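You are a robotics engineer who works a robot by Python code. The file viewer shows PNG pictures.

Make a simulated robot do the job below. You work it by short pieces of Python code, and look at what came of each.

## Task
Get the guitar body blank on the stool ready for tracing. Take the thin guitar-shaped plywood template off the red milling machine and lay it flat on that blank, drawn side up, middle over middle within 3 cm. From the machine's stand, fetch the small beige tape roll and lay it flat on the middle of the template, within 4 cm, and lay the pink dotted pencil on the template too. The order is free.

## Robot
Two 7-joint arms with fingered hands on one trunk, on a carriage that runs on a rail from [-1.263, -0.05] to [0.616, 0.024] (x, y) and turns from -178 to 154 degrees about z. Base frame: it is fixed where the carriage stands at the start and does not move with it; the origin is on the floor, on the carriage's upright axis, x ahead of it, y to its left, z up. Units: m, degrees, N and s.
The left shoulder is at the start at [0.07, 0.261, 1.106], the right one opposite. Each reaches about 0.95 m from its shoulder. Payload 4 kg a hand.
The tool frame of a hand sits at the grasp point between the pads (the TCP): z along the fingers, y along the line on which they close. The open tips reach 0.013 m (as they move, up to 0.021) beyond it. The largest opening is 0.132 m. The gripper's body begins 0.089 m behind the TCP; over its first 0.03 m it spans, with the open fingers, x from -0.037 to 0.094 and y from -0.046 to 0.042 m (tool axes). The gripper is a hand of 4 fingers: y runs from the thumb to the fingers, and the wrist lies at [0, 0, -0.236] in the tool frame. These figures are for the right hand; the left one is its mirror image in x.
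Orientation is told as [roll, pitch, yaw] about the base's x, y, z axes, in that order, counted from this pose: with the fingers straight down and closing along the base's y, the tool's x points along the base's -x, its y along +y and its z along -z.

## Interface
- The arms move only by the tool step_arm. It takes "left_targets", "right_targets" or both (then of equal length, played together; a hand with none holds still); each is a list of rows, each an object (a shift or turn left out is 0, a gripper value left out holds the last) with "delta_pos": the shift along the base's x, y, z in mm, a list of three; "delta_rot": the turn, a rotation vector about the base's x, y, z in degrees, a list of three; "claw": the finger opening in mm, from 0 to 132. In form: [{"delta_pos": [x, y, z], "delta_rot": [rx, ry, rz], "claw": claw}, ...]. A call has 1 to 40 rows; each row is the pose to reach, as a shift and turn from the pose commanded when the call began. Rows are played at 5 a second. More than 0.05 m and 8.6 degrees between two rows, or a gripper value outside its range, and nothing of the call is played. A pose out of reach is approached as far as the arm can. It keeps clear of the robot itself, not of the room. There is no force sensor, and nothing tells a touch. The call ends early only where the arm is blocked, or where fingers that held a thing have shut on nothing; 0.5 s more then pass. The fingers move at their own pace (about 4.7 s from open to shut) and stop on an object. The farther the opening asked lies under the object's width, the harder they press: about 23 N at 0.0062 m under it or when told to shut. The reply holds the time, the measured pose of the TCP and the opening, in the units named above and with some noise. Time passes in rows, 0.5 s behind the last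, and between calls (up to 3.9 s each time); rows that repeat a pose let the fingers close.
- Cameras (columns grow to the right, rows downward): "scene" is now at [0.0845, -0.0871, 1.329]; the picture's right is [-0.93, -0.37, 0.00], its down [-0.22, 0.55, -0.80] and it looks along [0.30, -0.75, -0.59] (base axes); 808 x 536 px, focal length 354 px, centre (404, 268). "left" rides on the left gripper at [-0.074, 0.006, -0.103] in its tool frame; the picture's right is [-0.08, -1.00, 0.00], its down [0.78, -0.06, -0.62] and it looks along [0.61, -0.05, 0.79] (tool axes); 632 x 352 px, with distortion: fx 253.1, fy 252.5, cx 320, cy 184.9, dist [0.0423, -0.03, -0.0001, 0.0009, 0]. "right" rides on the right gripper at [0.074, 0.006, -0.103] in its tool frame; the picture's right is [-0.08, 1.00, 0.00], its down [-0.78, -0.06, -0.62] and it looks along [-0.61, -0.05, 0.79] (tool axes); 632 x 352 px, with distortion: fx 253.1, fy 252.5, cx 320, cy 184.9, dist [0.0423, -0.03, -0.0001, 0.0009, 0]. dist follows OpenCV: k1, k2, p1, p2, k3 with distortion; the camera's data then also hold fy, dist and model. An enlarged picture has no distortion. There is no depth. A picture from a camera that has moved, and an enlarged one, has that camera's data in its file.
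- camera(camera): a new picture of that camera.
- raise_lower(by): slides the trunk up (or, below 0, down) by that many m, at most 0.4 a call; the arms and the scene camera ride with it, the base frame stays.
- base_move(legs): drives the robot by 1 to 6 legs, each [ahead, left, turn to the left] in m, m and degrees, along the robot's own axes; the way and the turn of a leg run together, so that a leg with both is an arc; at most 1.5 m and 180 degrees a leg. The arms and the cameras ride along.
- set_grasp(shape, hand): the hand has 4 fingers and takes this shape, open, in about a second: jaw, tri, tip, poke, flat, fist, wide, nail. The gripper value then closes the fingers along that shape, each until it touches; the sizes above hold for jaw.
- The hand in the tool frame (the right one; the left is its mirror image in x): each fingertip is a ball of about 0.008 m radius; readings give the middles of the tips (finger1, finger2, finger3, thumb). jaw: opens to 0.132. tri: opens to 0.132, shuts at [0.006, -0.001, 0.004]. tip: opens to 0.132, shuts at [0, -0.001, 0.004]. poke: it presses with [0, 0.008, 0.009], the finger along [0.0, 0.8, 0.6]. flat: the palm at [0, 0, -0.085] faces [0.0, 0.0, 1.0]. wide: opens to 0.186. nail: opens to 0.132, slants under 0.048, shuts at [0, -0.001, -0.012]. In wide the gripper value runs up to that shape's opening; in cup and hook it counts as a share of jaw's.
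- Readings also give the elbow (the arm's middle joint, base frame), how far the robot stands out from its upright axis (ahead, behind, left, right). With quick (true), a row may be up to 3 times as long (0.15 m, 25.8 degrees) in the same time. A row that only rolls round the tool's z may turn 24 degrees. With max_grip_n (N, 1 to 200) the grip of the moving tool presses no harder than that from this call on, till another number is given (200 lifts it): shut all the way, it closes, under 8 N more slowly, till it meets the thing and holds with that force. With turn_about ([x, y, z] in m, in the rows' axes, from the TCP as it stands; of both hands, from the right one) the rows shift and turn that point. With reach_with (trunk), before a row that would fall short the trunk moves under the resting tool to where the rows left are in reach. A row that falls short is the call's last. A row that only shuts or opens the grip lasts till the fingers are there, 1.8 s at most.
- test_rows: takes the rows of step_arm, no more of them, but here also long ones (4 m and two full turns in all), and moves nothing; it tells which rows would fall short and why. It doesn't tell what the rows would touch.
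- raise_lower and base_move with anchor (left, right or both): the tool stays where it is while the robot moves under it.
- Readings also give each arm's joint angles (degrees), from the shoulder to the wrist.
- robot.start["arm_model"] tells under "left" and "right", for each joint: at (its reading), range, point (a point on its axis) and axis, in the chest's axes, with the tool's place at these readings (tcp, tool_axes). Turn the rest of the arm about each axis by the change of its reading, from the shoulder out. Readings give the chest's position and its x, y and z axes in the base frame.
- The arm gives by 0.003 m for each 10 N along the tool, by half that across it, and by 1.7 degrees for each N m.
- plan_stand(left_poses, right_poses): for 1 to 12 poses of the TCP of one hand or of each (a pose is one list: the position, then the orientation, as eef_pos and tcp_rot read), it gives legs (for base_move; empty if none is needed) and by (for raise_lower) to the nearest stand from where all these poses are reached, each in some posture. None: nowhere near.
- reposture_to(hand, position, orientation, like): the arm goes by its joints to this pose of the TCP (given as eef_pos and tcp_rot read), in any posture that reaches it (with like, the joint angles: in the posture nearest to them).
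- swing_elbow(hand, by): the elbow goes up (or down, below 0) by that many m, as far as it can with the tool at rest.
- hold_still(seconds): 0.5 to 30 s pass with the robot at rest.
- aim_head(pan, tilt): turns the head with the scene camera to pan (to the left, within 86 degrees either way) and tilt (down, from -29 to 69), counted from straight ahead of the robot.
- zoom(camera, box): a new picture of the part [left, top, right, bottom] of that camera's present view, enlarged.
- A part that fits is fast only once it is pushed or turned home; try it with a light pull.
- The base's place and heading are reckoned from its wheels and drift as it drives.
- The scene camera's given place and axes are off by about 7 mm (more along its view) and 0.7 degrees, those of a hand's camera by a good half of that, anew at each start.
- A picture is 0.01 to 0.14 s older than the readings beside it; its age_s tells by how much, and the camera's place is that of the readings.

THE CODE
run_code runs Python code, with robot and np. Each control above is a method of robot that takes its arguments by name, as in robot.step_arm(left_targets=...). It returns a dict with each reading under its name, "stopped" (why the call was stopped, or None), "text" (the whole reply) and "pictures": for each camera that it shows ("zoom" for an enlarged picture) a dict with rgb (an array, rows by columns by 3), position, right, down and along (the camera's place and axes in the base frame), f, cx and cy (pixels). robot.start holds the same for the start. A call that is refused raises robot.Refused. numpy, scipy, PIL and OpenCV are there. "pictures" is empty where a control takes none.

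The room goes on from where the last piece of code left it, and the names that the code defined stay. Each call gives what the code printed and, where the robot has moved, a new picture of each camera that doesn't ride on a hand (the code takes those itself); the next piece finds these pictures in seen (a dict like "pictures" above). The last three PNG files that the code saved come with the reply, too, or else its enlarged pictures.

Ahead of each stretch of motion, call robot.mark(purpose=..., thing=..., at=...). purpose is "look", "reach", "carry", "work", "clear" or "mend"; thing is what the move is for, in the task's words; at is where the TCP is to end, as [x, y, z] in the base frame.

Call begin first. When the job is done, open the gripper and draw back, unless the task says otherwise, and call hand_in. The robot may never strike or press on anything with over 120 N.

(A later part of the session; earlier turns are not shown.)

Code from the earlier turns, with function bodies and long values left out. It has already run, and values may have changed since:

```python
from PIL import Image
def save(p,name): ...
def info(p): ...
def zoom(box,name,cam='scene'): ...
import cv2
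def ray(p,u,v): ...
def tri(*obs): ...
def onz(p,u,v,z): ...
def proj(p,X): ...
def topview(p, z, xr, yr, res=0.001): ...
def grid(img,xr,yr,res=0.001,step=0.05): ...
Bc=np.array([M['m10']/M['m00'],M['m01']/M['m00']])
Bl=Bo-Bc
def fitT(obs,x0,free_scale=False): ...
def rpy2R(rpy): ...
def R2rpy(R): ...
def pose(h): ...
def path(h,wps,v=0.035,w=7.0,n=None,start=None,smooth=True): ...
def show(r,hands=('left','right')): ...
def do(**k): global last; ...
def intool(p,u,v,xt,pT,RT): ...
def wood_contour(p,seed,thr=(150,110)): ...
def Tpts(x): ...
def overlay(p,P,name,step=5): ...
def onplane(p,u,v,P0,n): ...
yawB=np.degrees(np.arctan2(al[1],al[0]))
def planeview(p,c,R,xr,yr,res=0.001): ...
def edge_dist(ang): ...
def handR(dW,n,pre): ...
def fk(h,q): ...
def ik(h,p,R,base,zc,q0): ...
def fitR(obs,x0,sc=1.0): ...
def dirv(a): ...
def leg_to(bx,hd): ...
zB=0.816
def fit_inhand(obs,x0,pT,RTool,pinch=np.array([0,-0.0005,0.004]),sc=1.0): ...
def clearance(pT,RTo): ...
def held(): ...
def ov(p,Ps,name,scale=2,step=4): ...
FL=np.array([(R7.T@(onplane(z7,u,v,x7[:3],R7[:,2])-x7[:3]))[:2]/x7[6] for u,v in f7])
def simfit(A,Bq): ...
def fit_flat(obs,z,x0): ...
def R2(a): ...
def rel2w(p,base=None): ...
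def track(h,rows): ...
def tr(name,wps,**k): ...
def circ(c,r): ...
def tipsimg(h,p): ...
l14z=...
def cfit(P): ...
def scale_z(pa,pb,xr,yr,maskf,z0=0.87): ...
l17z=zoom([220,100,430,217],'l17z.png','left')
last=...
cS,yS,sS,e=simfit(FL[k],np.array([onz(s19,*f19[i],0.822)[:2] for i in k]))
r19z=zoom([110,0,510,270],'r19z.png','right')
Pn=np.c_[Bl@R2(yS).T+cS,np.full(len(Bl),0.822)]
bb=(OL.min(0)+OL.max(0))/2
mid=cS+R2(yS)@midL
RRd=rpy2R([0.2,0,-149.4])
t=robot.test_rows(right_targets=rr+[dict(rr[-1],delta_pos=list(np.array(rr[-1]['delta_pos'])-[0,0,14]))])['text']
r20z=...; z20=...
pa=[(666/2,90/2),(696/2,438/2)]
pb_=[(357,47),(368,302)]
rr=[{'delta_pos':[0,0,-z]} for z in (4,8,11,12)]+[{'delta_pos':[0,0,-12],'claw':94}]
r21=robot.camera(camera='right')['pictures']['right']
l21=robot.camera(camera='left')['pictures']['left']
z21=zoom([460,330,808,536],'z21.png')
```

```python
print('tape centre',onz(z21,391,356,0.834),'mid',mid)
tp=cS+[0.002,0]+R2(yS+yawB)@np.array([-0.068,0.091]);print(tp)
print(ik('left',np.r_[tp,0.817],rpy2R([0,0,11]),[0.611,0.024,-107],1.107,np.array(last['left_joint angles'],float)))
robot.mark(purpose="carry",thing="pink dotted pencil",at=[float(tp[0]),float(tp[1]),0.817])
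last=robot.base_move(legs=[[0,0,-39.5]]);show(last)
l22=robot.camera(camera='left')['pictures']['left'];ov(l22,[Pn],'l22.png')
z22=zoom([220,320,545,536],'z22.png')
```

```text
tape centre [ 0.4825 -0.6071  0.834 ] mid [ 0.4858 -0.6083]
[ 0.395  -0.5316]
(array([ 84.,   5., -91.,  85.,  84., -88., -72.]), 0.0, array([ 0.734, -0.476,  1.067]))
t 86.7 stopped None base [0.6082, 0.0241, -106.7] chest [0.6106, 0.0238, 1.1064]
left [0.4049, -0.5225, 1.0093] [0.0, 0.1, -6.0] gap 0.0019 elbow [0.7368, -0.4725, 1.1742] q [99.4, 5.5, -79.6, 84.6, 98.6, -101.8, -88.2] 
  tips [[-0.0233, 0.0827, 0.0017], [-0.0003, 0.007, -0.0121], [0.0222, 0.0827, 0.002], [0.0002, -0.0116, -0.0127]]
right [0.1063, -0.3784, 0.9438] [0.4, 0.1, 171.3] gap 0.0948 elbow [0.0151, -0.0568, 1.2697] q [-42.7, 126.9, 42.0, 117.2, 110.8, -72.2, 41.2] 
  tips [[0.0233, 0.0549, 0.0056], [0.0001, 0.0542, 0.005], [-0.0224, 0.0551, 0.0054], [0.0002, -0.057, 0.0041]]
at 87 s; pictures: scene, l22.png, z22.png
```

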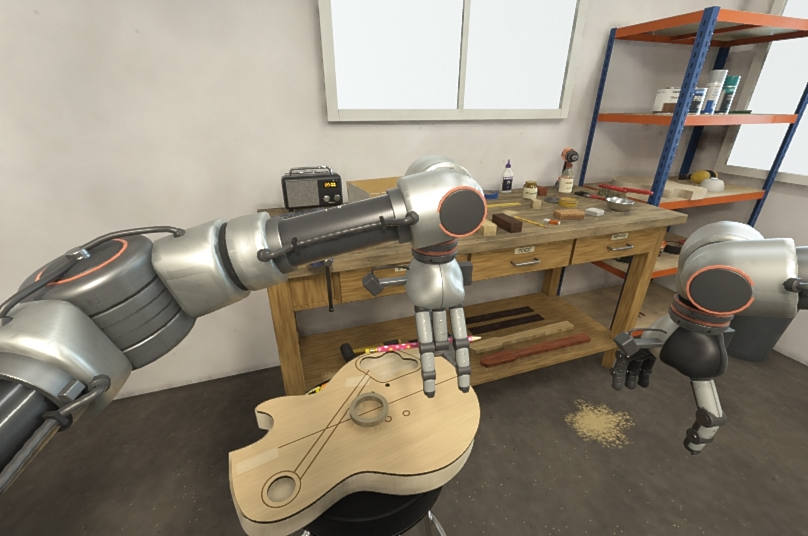

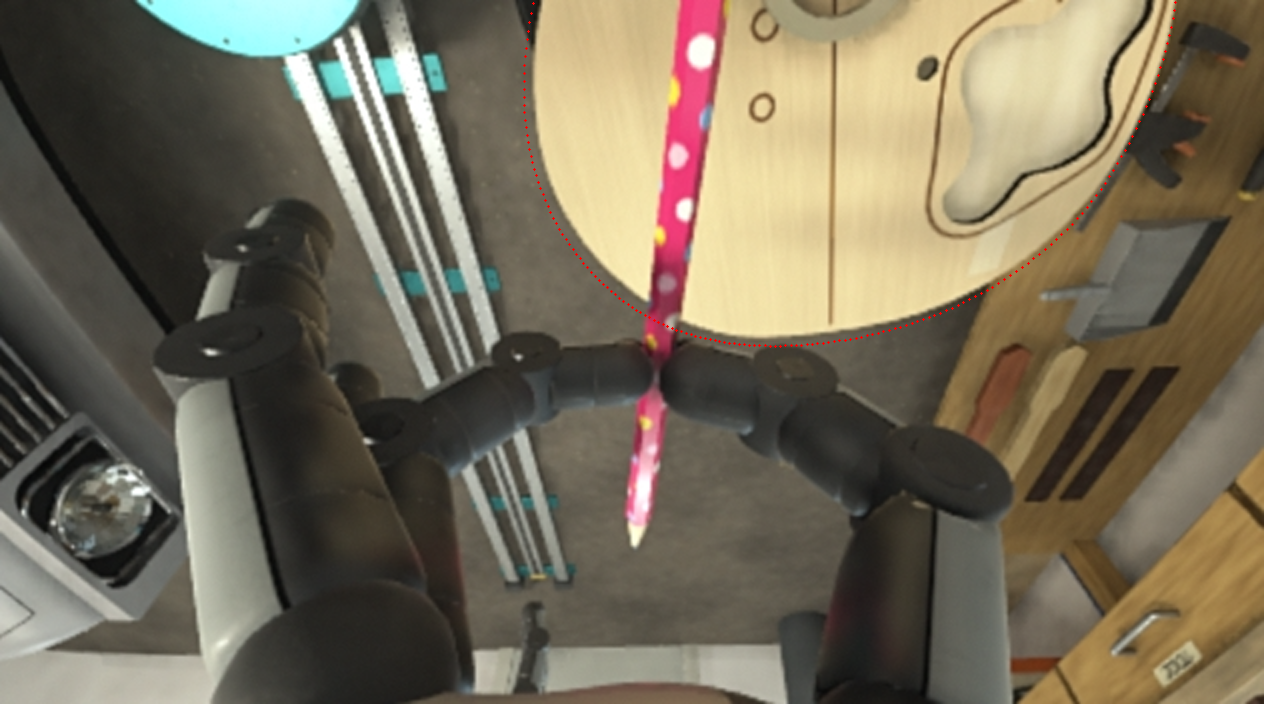

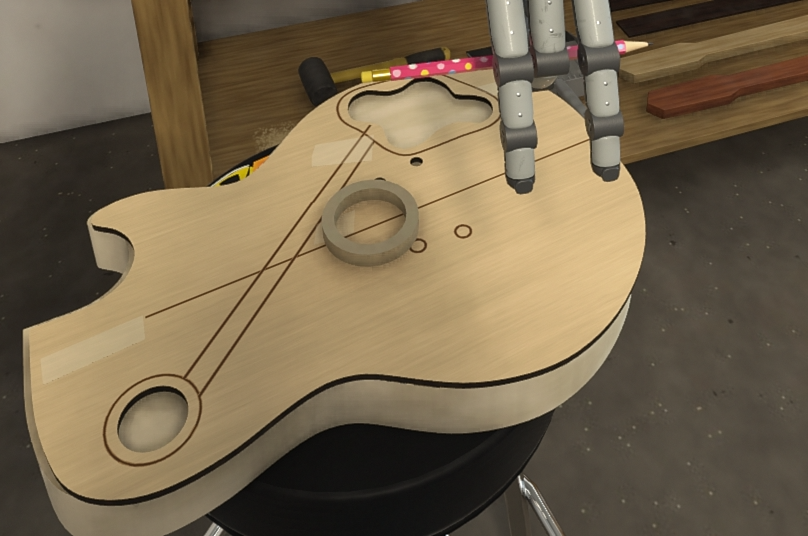

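```python
f22=[(418,245),(463,231),None,(416,161),None,(146,317),(153,419)]
k=[i for i,f in enumerate(f22) if f]
cS,yS,sS,e=simfit(FL[k],np.array([onz(z22,*f22[i],0.822)[:2] for i in k]));print(cS,yS,sS,e)
Pn=np.c_[Bl@R2(yS).T+cS,np.full(len(Bl),0.822)]
pL,RL=pose('left')
for u,v in [(361,77),(649,44)]: print('pencil end in tool',intool(z22,u,v,-0.002,pL,RL[:,[1,0,2]])[[1,0,2]])
tp=cS+R2(yS+yawB)@np.array([-0.068,0.092]);RLd=rpy2R([0,0,yS+yawB]);print(tp,yS+yawB)
def outd(q): return round(-cv2.pointPolygonTest((Pn[:,:2]*1000).astype(np.float32),(float(q[0]*1000),float(q[1]*1000)),True),1)
print([outd(np.r_[tp,0]+RLd@np.array(t)) for t in ([-.023,.083,0],[.023,.083,0],[-.097,-.002,0],[.086,-.002,0])])
rl=path('left',[(np.r_[tp,0.89],RLd,None),(np.r_[tp,0.838],RLd,None)],v=0.02,w=3)
t=robot.test_rows(left_targets=rl+[dict(rl[-1],delta_pos=list(np.array(rl[-1]['delta_pos'])-[0,0,23]))])['text'];print(t)
if t.startswith('every'):
    l22z=zoom([230,0,600,206],'l22z.png','left')
    do(left_targets=rl)
    l23=robot.camera(camera='left')['pictures']['left'];ov(l23,[Pn],'l23.png')
    z23=zoom([320,370,530,510],'z23.png')
```

```text
[ 0.4814 -0.6089] 1.2462422898033083 0.9973283302824335 0.0012244242953500558
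pencil end in tool [-0.096  -0.002  -0.0128]
pencil end in tool [ 0.0829 -0.002  -0.0115]
[ 0.3967 -0.532 ] 11.294012272212052
[18.3, 20.1, -27.3, -23.5]
every row is in reach
left fingertips at the last pose, as now bent (base frame): [[0.402, -0.448, 0.814], [0.395, -0.526, 0.828], [0.357, -0.457, 0.814], [0.398, -0.545, 0.829]]
t 89.4 stopped None base [0.6082, 0.0241, -106.7] chest [0.6098, 0.0237, 1.1045]
left [0.3965, -0.5326, 0.8406] [0.1, 0.2, 11.4] gap 0.0019 elbow [0.7369, -0.4762, 1.0796] q [86.3, 5.6, -89.7, 85.8, 86.5, -89.5, -71.7] 
  tips [[-0.0233, 0.0827, 0.0017], [-0.0003, 0.007, -0.0121], [0.0222, 0.0827, 0.002], [0.0002, -0.0116, -0.0127]]
at 89 s; pictures: scene, l22z.png, l23.png, z23.png
```

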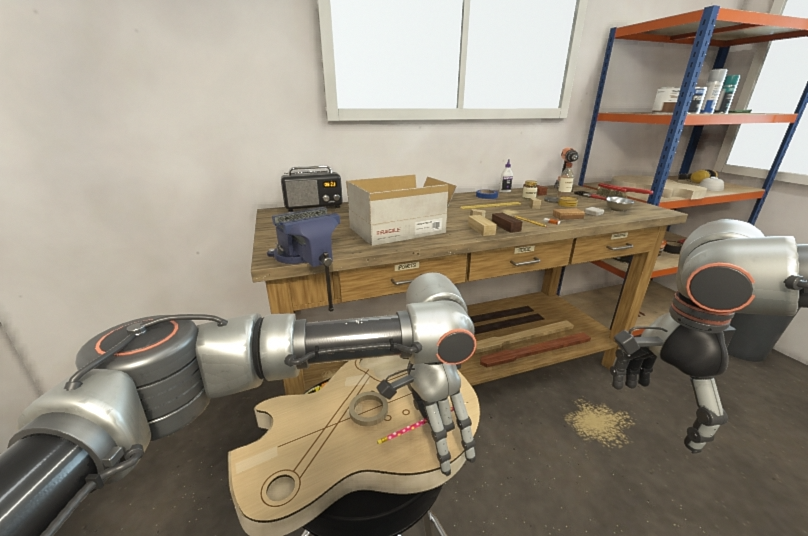

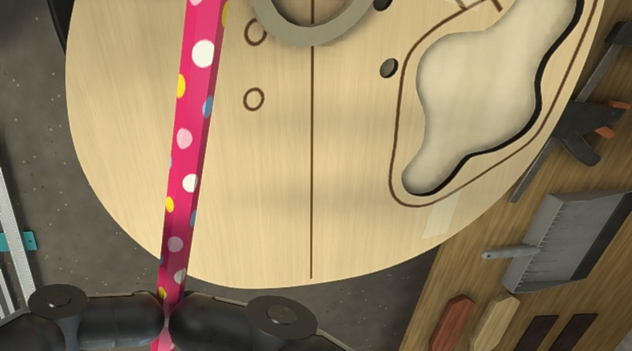

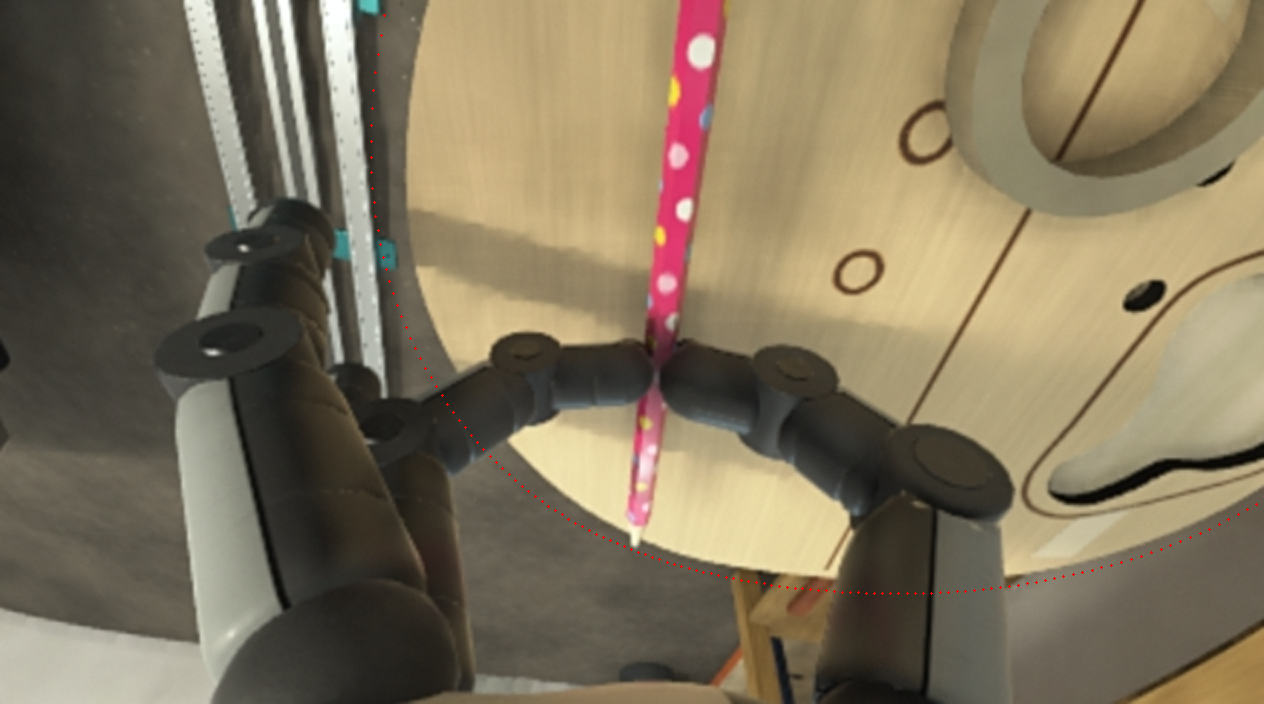

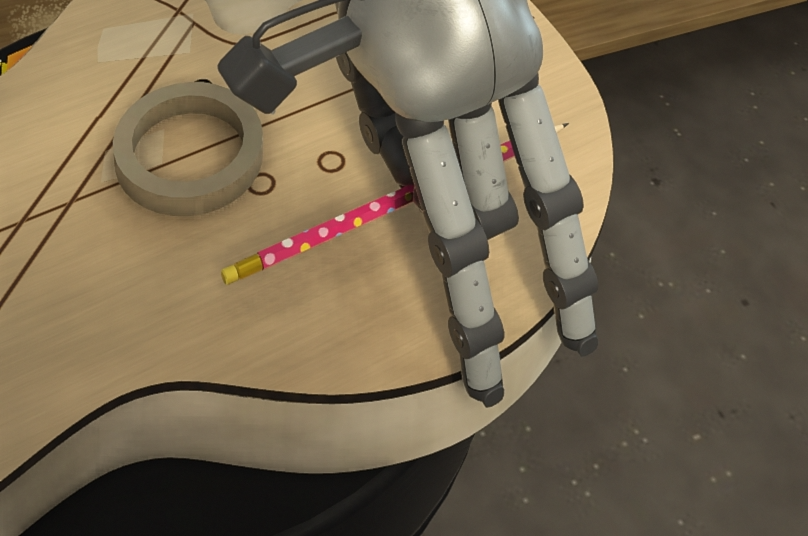

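```python
for z in (0.81,0.815,0.82):
    print(z,np.linalg.norm(onz(l23,429.5,136,z)-onz(l23,572,148,z)),np.linalg.norm(onz(l22z,254,99,z)-onz(l22z,389,68,z)),
      np.linalg.norm(onz(l23,429.5,136,z)-onz(l23,414,284,z)),np.linalg.norm(onz(l22z,254,99,z)-onz(l22z,311,278,z)))
print(np.linalg.norm(FL[1]-FL[3])*.995,np.linalg.norm(FL[1]-FL[4])*.995)
# the same camera's reading of the stand top at the moment of the pick
for z in (0.86,0.865,0.87):
    print(z,np.linalg.norm(onz(l17z,458,41,z)-onz(l17z,81,148,z)),np.linalg.norm(onz(l14z,397,151,z)-onz(l14z,196,226,z)))
print(l17z['position'],l23['position'])
```

```text
0.81 0.08557473086783843 0.08369817153091999 0.156898802256631 0.15504592115586968
0.815 0.08234793106135889 0.08232200955244394 0.15098255782764808 0.1524966623404165
0.82 0.07912113125487925 0.08094584757396779 0.14506631339866496 0.14994740352496314
0.08206186204781034 0.1526448648308495
0.86 0.06242358036547489 0.06026517799583905
0.865 0.05957318856796472 0.05903728113365794
0.87 0.05672279677045416 0.05780938427147704
[ 1.2017 -0.0255  0.9695] [ 0.4665 -0.5139  0.9426]
at 89 s; pictures: none, as the robot has not moved
```

```python
rl=[{'delta_pos':[0.1*z,-0.1*z,-z]} for z in (4,10,15,19,22,23.5)]
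rl+=[dict(rl[-1],claw=24)]
do(left_targets=rl)
l24=robot.camera(camera='left')['pictures']['left'];ov(l24,[],'l24.png')
z24=zoom([320,370,530,510],'z24.png')
```

```text
t 92.3 stopped None base [0.6082, 0.0241, -106.7] chest [0.6099, 0.024, 1.1046]
left [0.3985, -0.5357, 0.8172] [0.0, 0.2, 11.4] gap 0.026 elbow [0.7388, -0.4781, 1.068] q [84.4, 5.8, -90.9, 85.2, 84.6, -88.0, -72.3] 
  tips [[-0.0229, 0.1026, -0.0123], [0.0002, 0.0207, -0.0101], [0.0228, 0.103, -0.0131], [-0.0002, -0.0266, -0.012]]
at 92 s; pictures: scene, l24.png, z24.png
```

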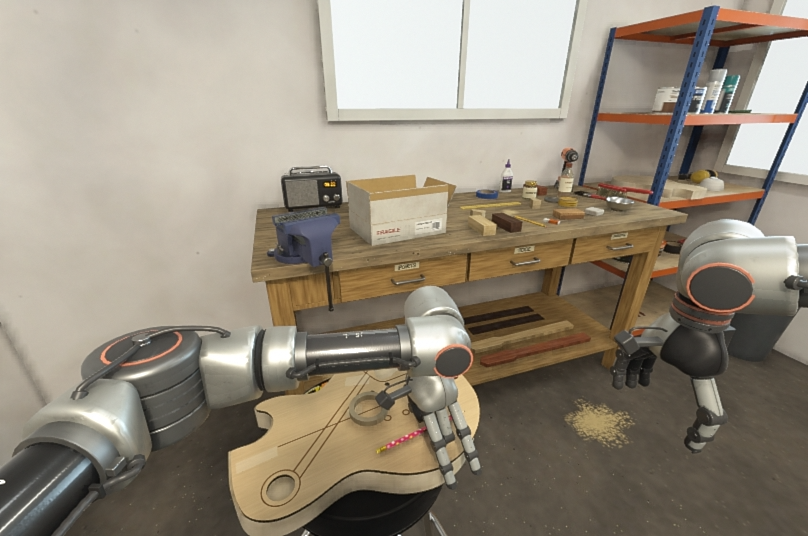

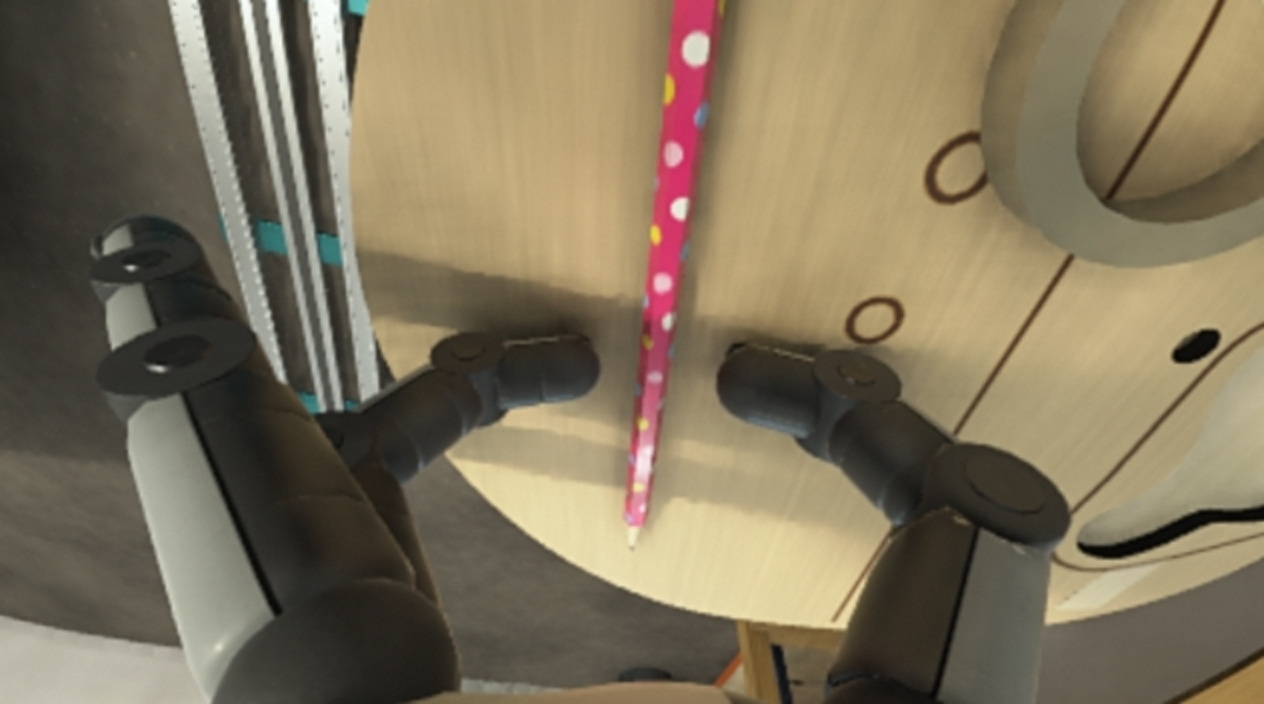

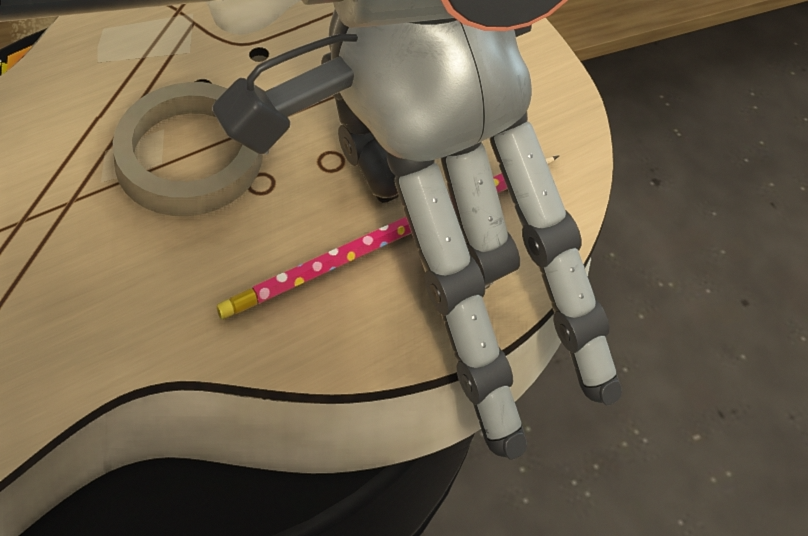

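```python
pL,RL=pose('left');tgt=pL+[0,0.0,0.24]
robot.mark(purpose="clear",thing="pink dotted pencil",at=[float(x) for x in tgt])
rl=path('left',[(tgt,RL,None)],n=13)
for r in rl:
    if r['delta_pos'][2]>25: r['claw']=90
t=robot.test_rows(left_targets=rl)['text'];print(t)
if t.startswith('every'):
    do(left_targets=rl)
    z25=zoom([220,320,545,536],'z25.png')
    l25=robot.camera(camera='left')['pictures']['left'];ov(l25,[],'l25.png')
```

```text
every row is in reach
left fingertips at the last pose, as now bent (base frame): [[0.401, -0.43, 1.068], [0.394, -0.516, 1.066], [0.356, -0.439, 1.069], [0.403, -0.561, 1.067]]
t 95.2 stopped None base [0.6082, 0.0241, -106.7] chest [0.6102, 0.0233, 1.1079]
left [0.3981, -0.5321, 1.0555] [0.2, 0.1, 11.1] gap 0.0895 elbow [0.7234, -0.4581, 1.2117] q [105.6, 3.2, -81.1, 77.4, 103.6, -102.5, -75.0] 
  tips [[-0.0229, 0.1017, -0.0111], [-0.0001, 0.0533, 0.0047], [0.0238, 0.1022, -0.0137], [0.0005, -0.0556, 0.0045]]
at 95 s; pictures: scene, z25.png, l25.png
```

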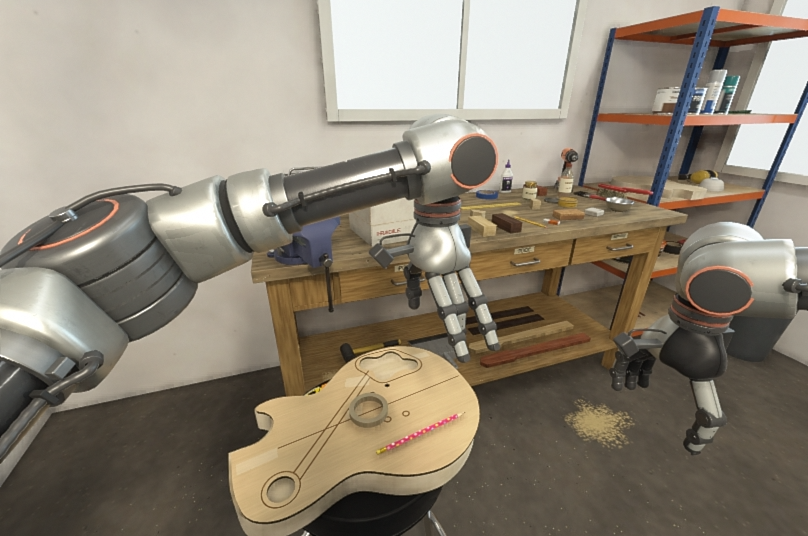

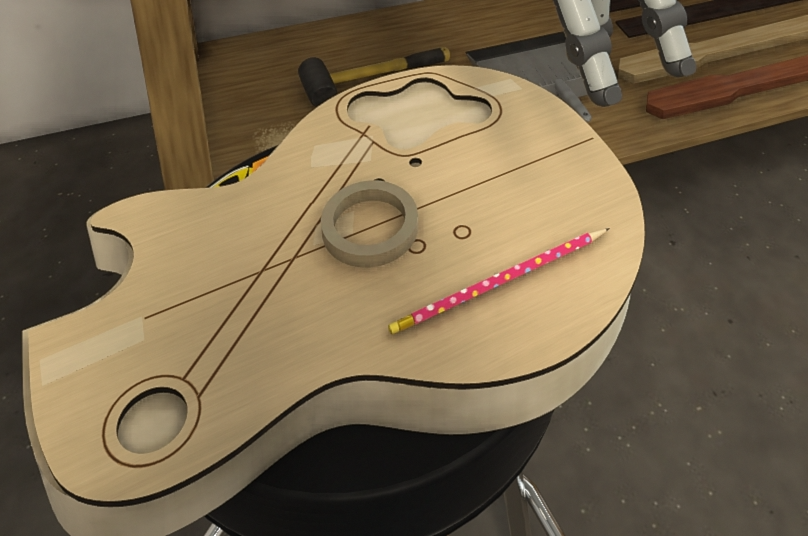

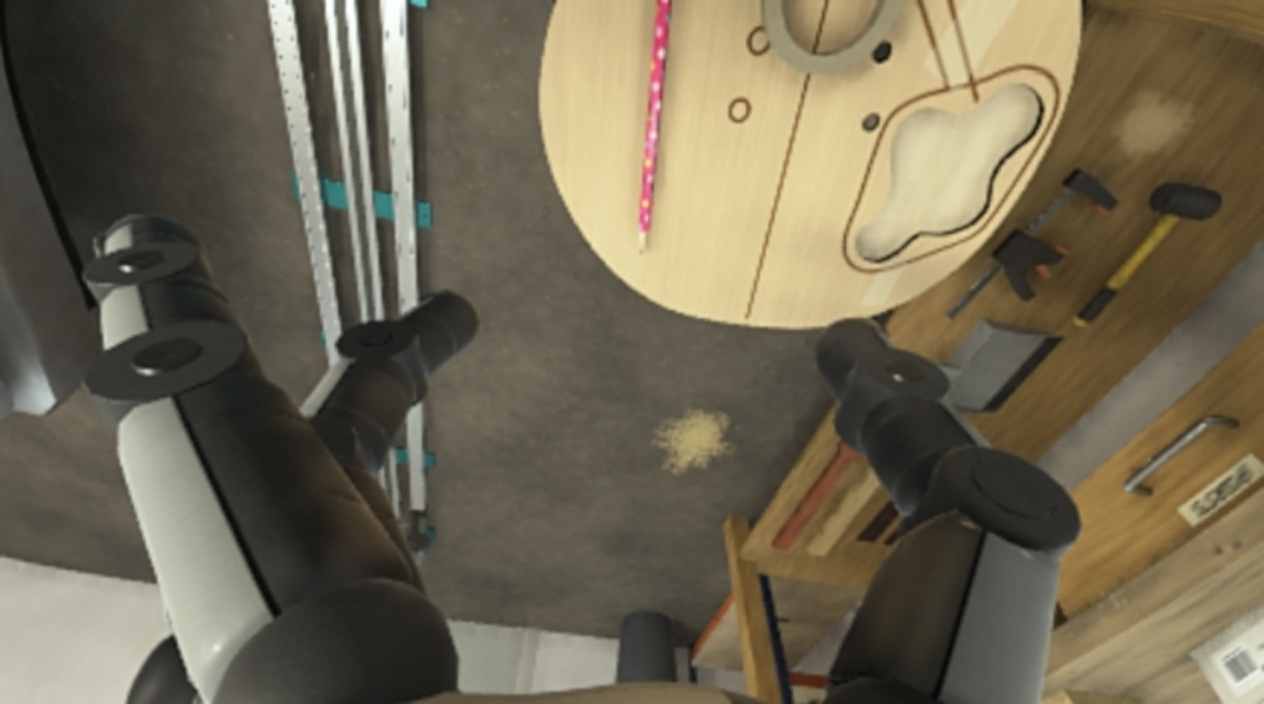

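```python
f25=[(417,246),(462,232),None,(415,162),(593,139),(145,318),(152,420)]
k=[i for i,f in enumerate(f25) if f]
cS,yS,sS,e=simfit(FL[k],np.array([onz(z25,*f25[i],0.822)[:2] for i in k]));print('template',cS,yS,sS,e)
bot=np.array([(185,534),(240,499),(290,456),(330,429),(360,424),(410,430),(460,434),(510,428),(560,406),(600,370),(620,335),(97,270),(115,273),(23,410),(30,460),(50,515)],float)
xb2,e=fit_flat([(z25,bot)],zB-0.045,[*Bc,0.01]);print('blank',xb2,e,'offset',np.linalg.norm(xb2[:2]-cS))
tc=onz(z25,368,218,0.834)[:2];print('tape to centroid',np.linalg.norm(tc-cS),'to box centre',np.linalg.norm(tc-cS-R2(yS+yawB)@bb))
```

```text
template [ 0.4815 -0.6082] 1.0190631592208892 0.9940655902073822 0.0013657675024074567
blank [ 0.4867 -0.6105  0.6169] 0.694215034772462 offset 0.005652025761554082
tape to centroid 0.006924058981408498 to box centre 0.011870994011642879
at 95 s; pictures: none, as the robot has not moved
```

Request:
hand_in()

```text
Handed in.
```

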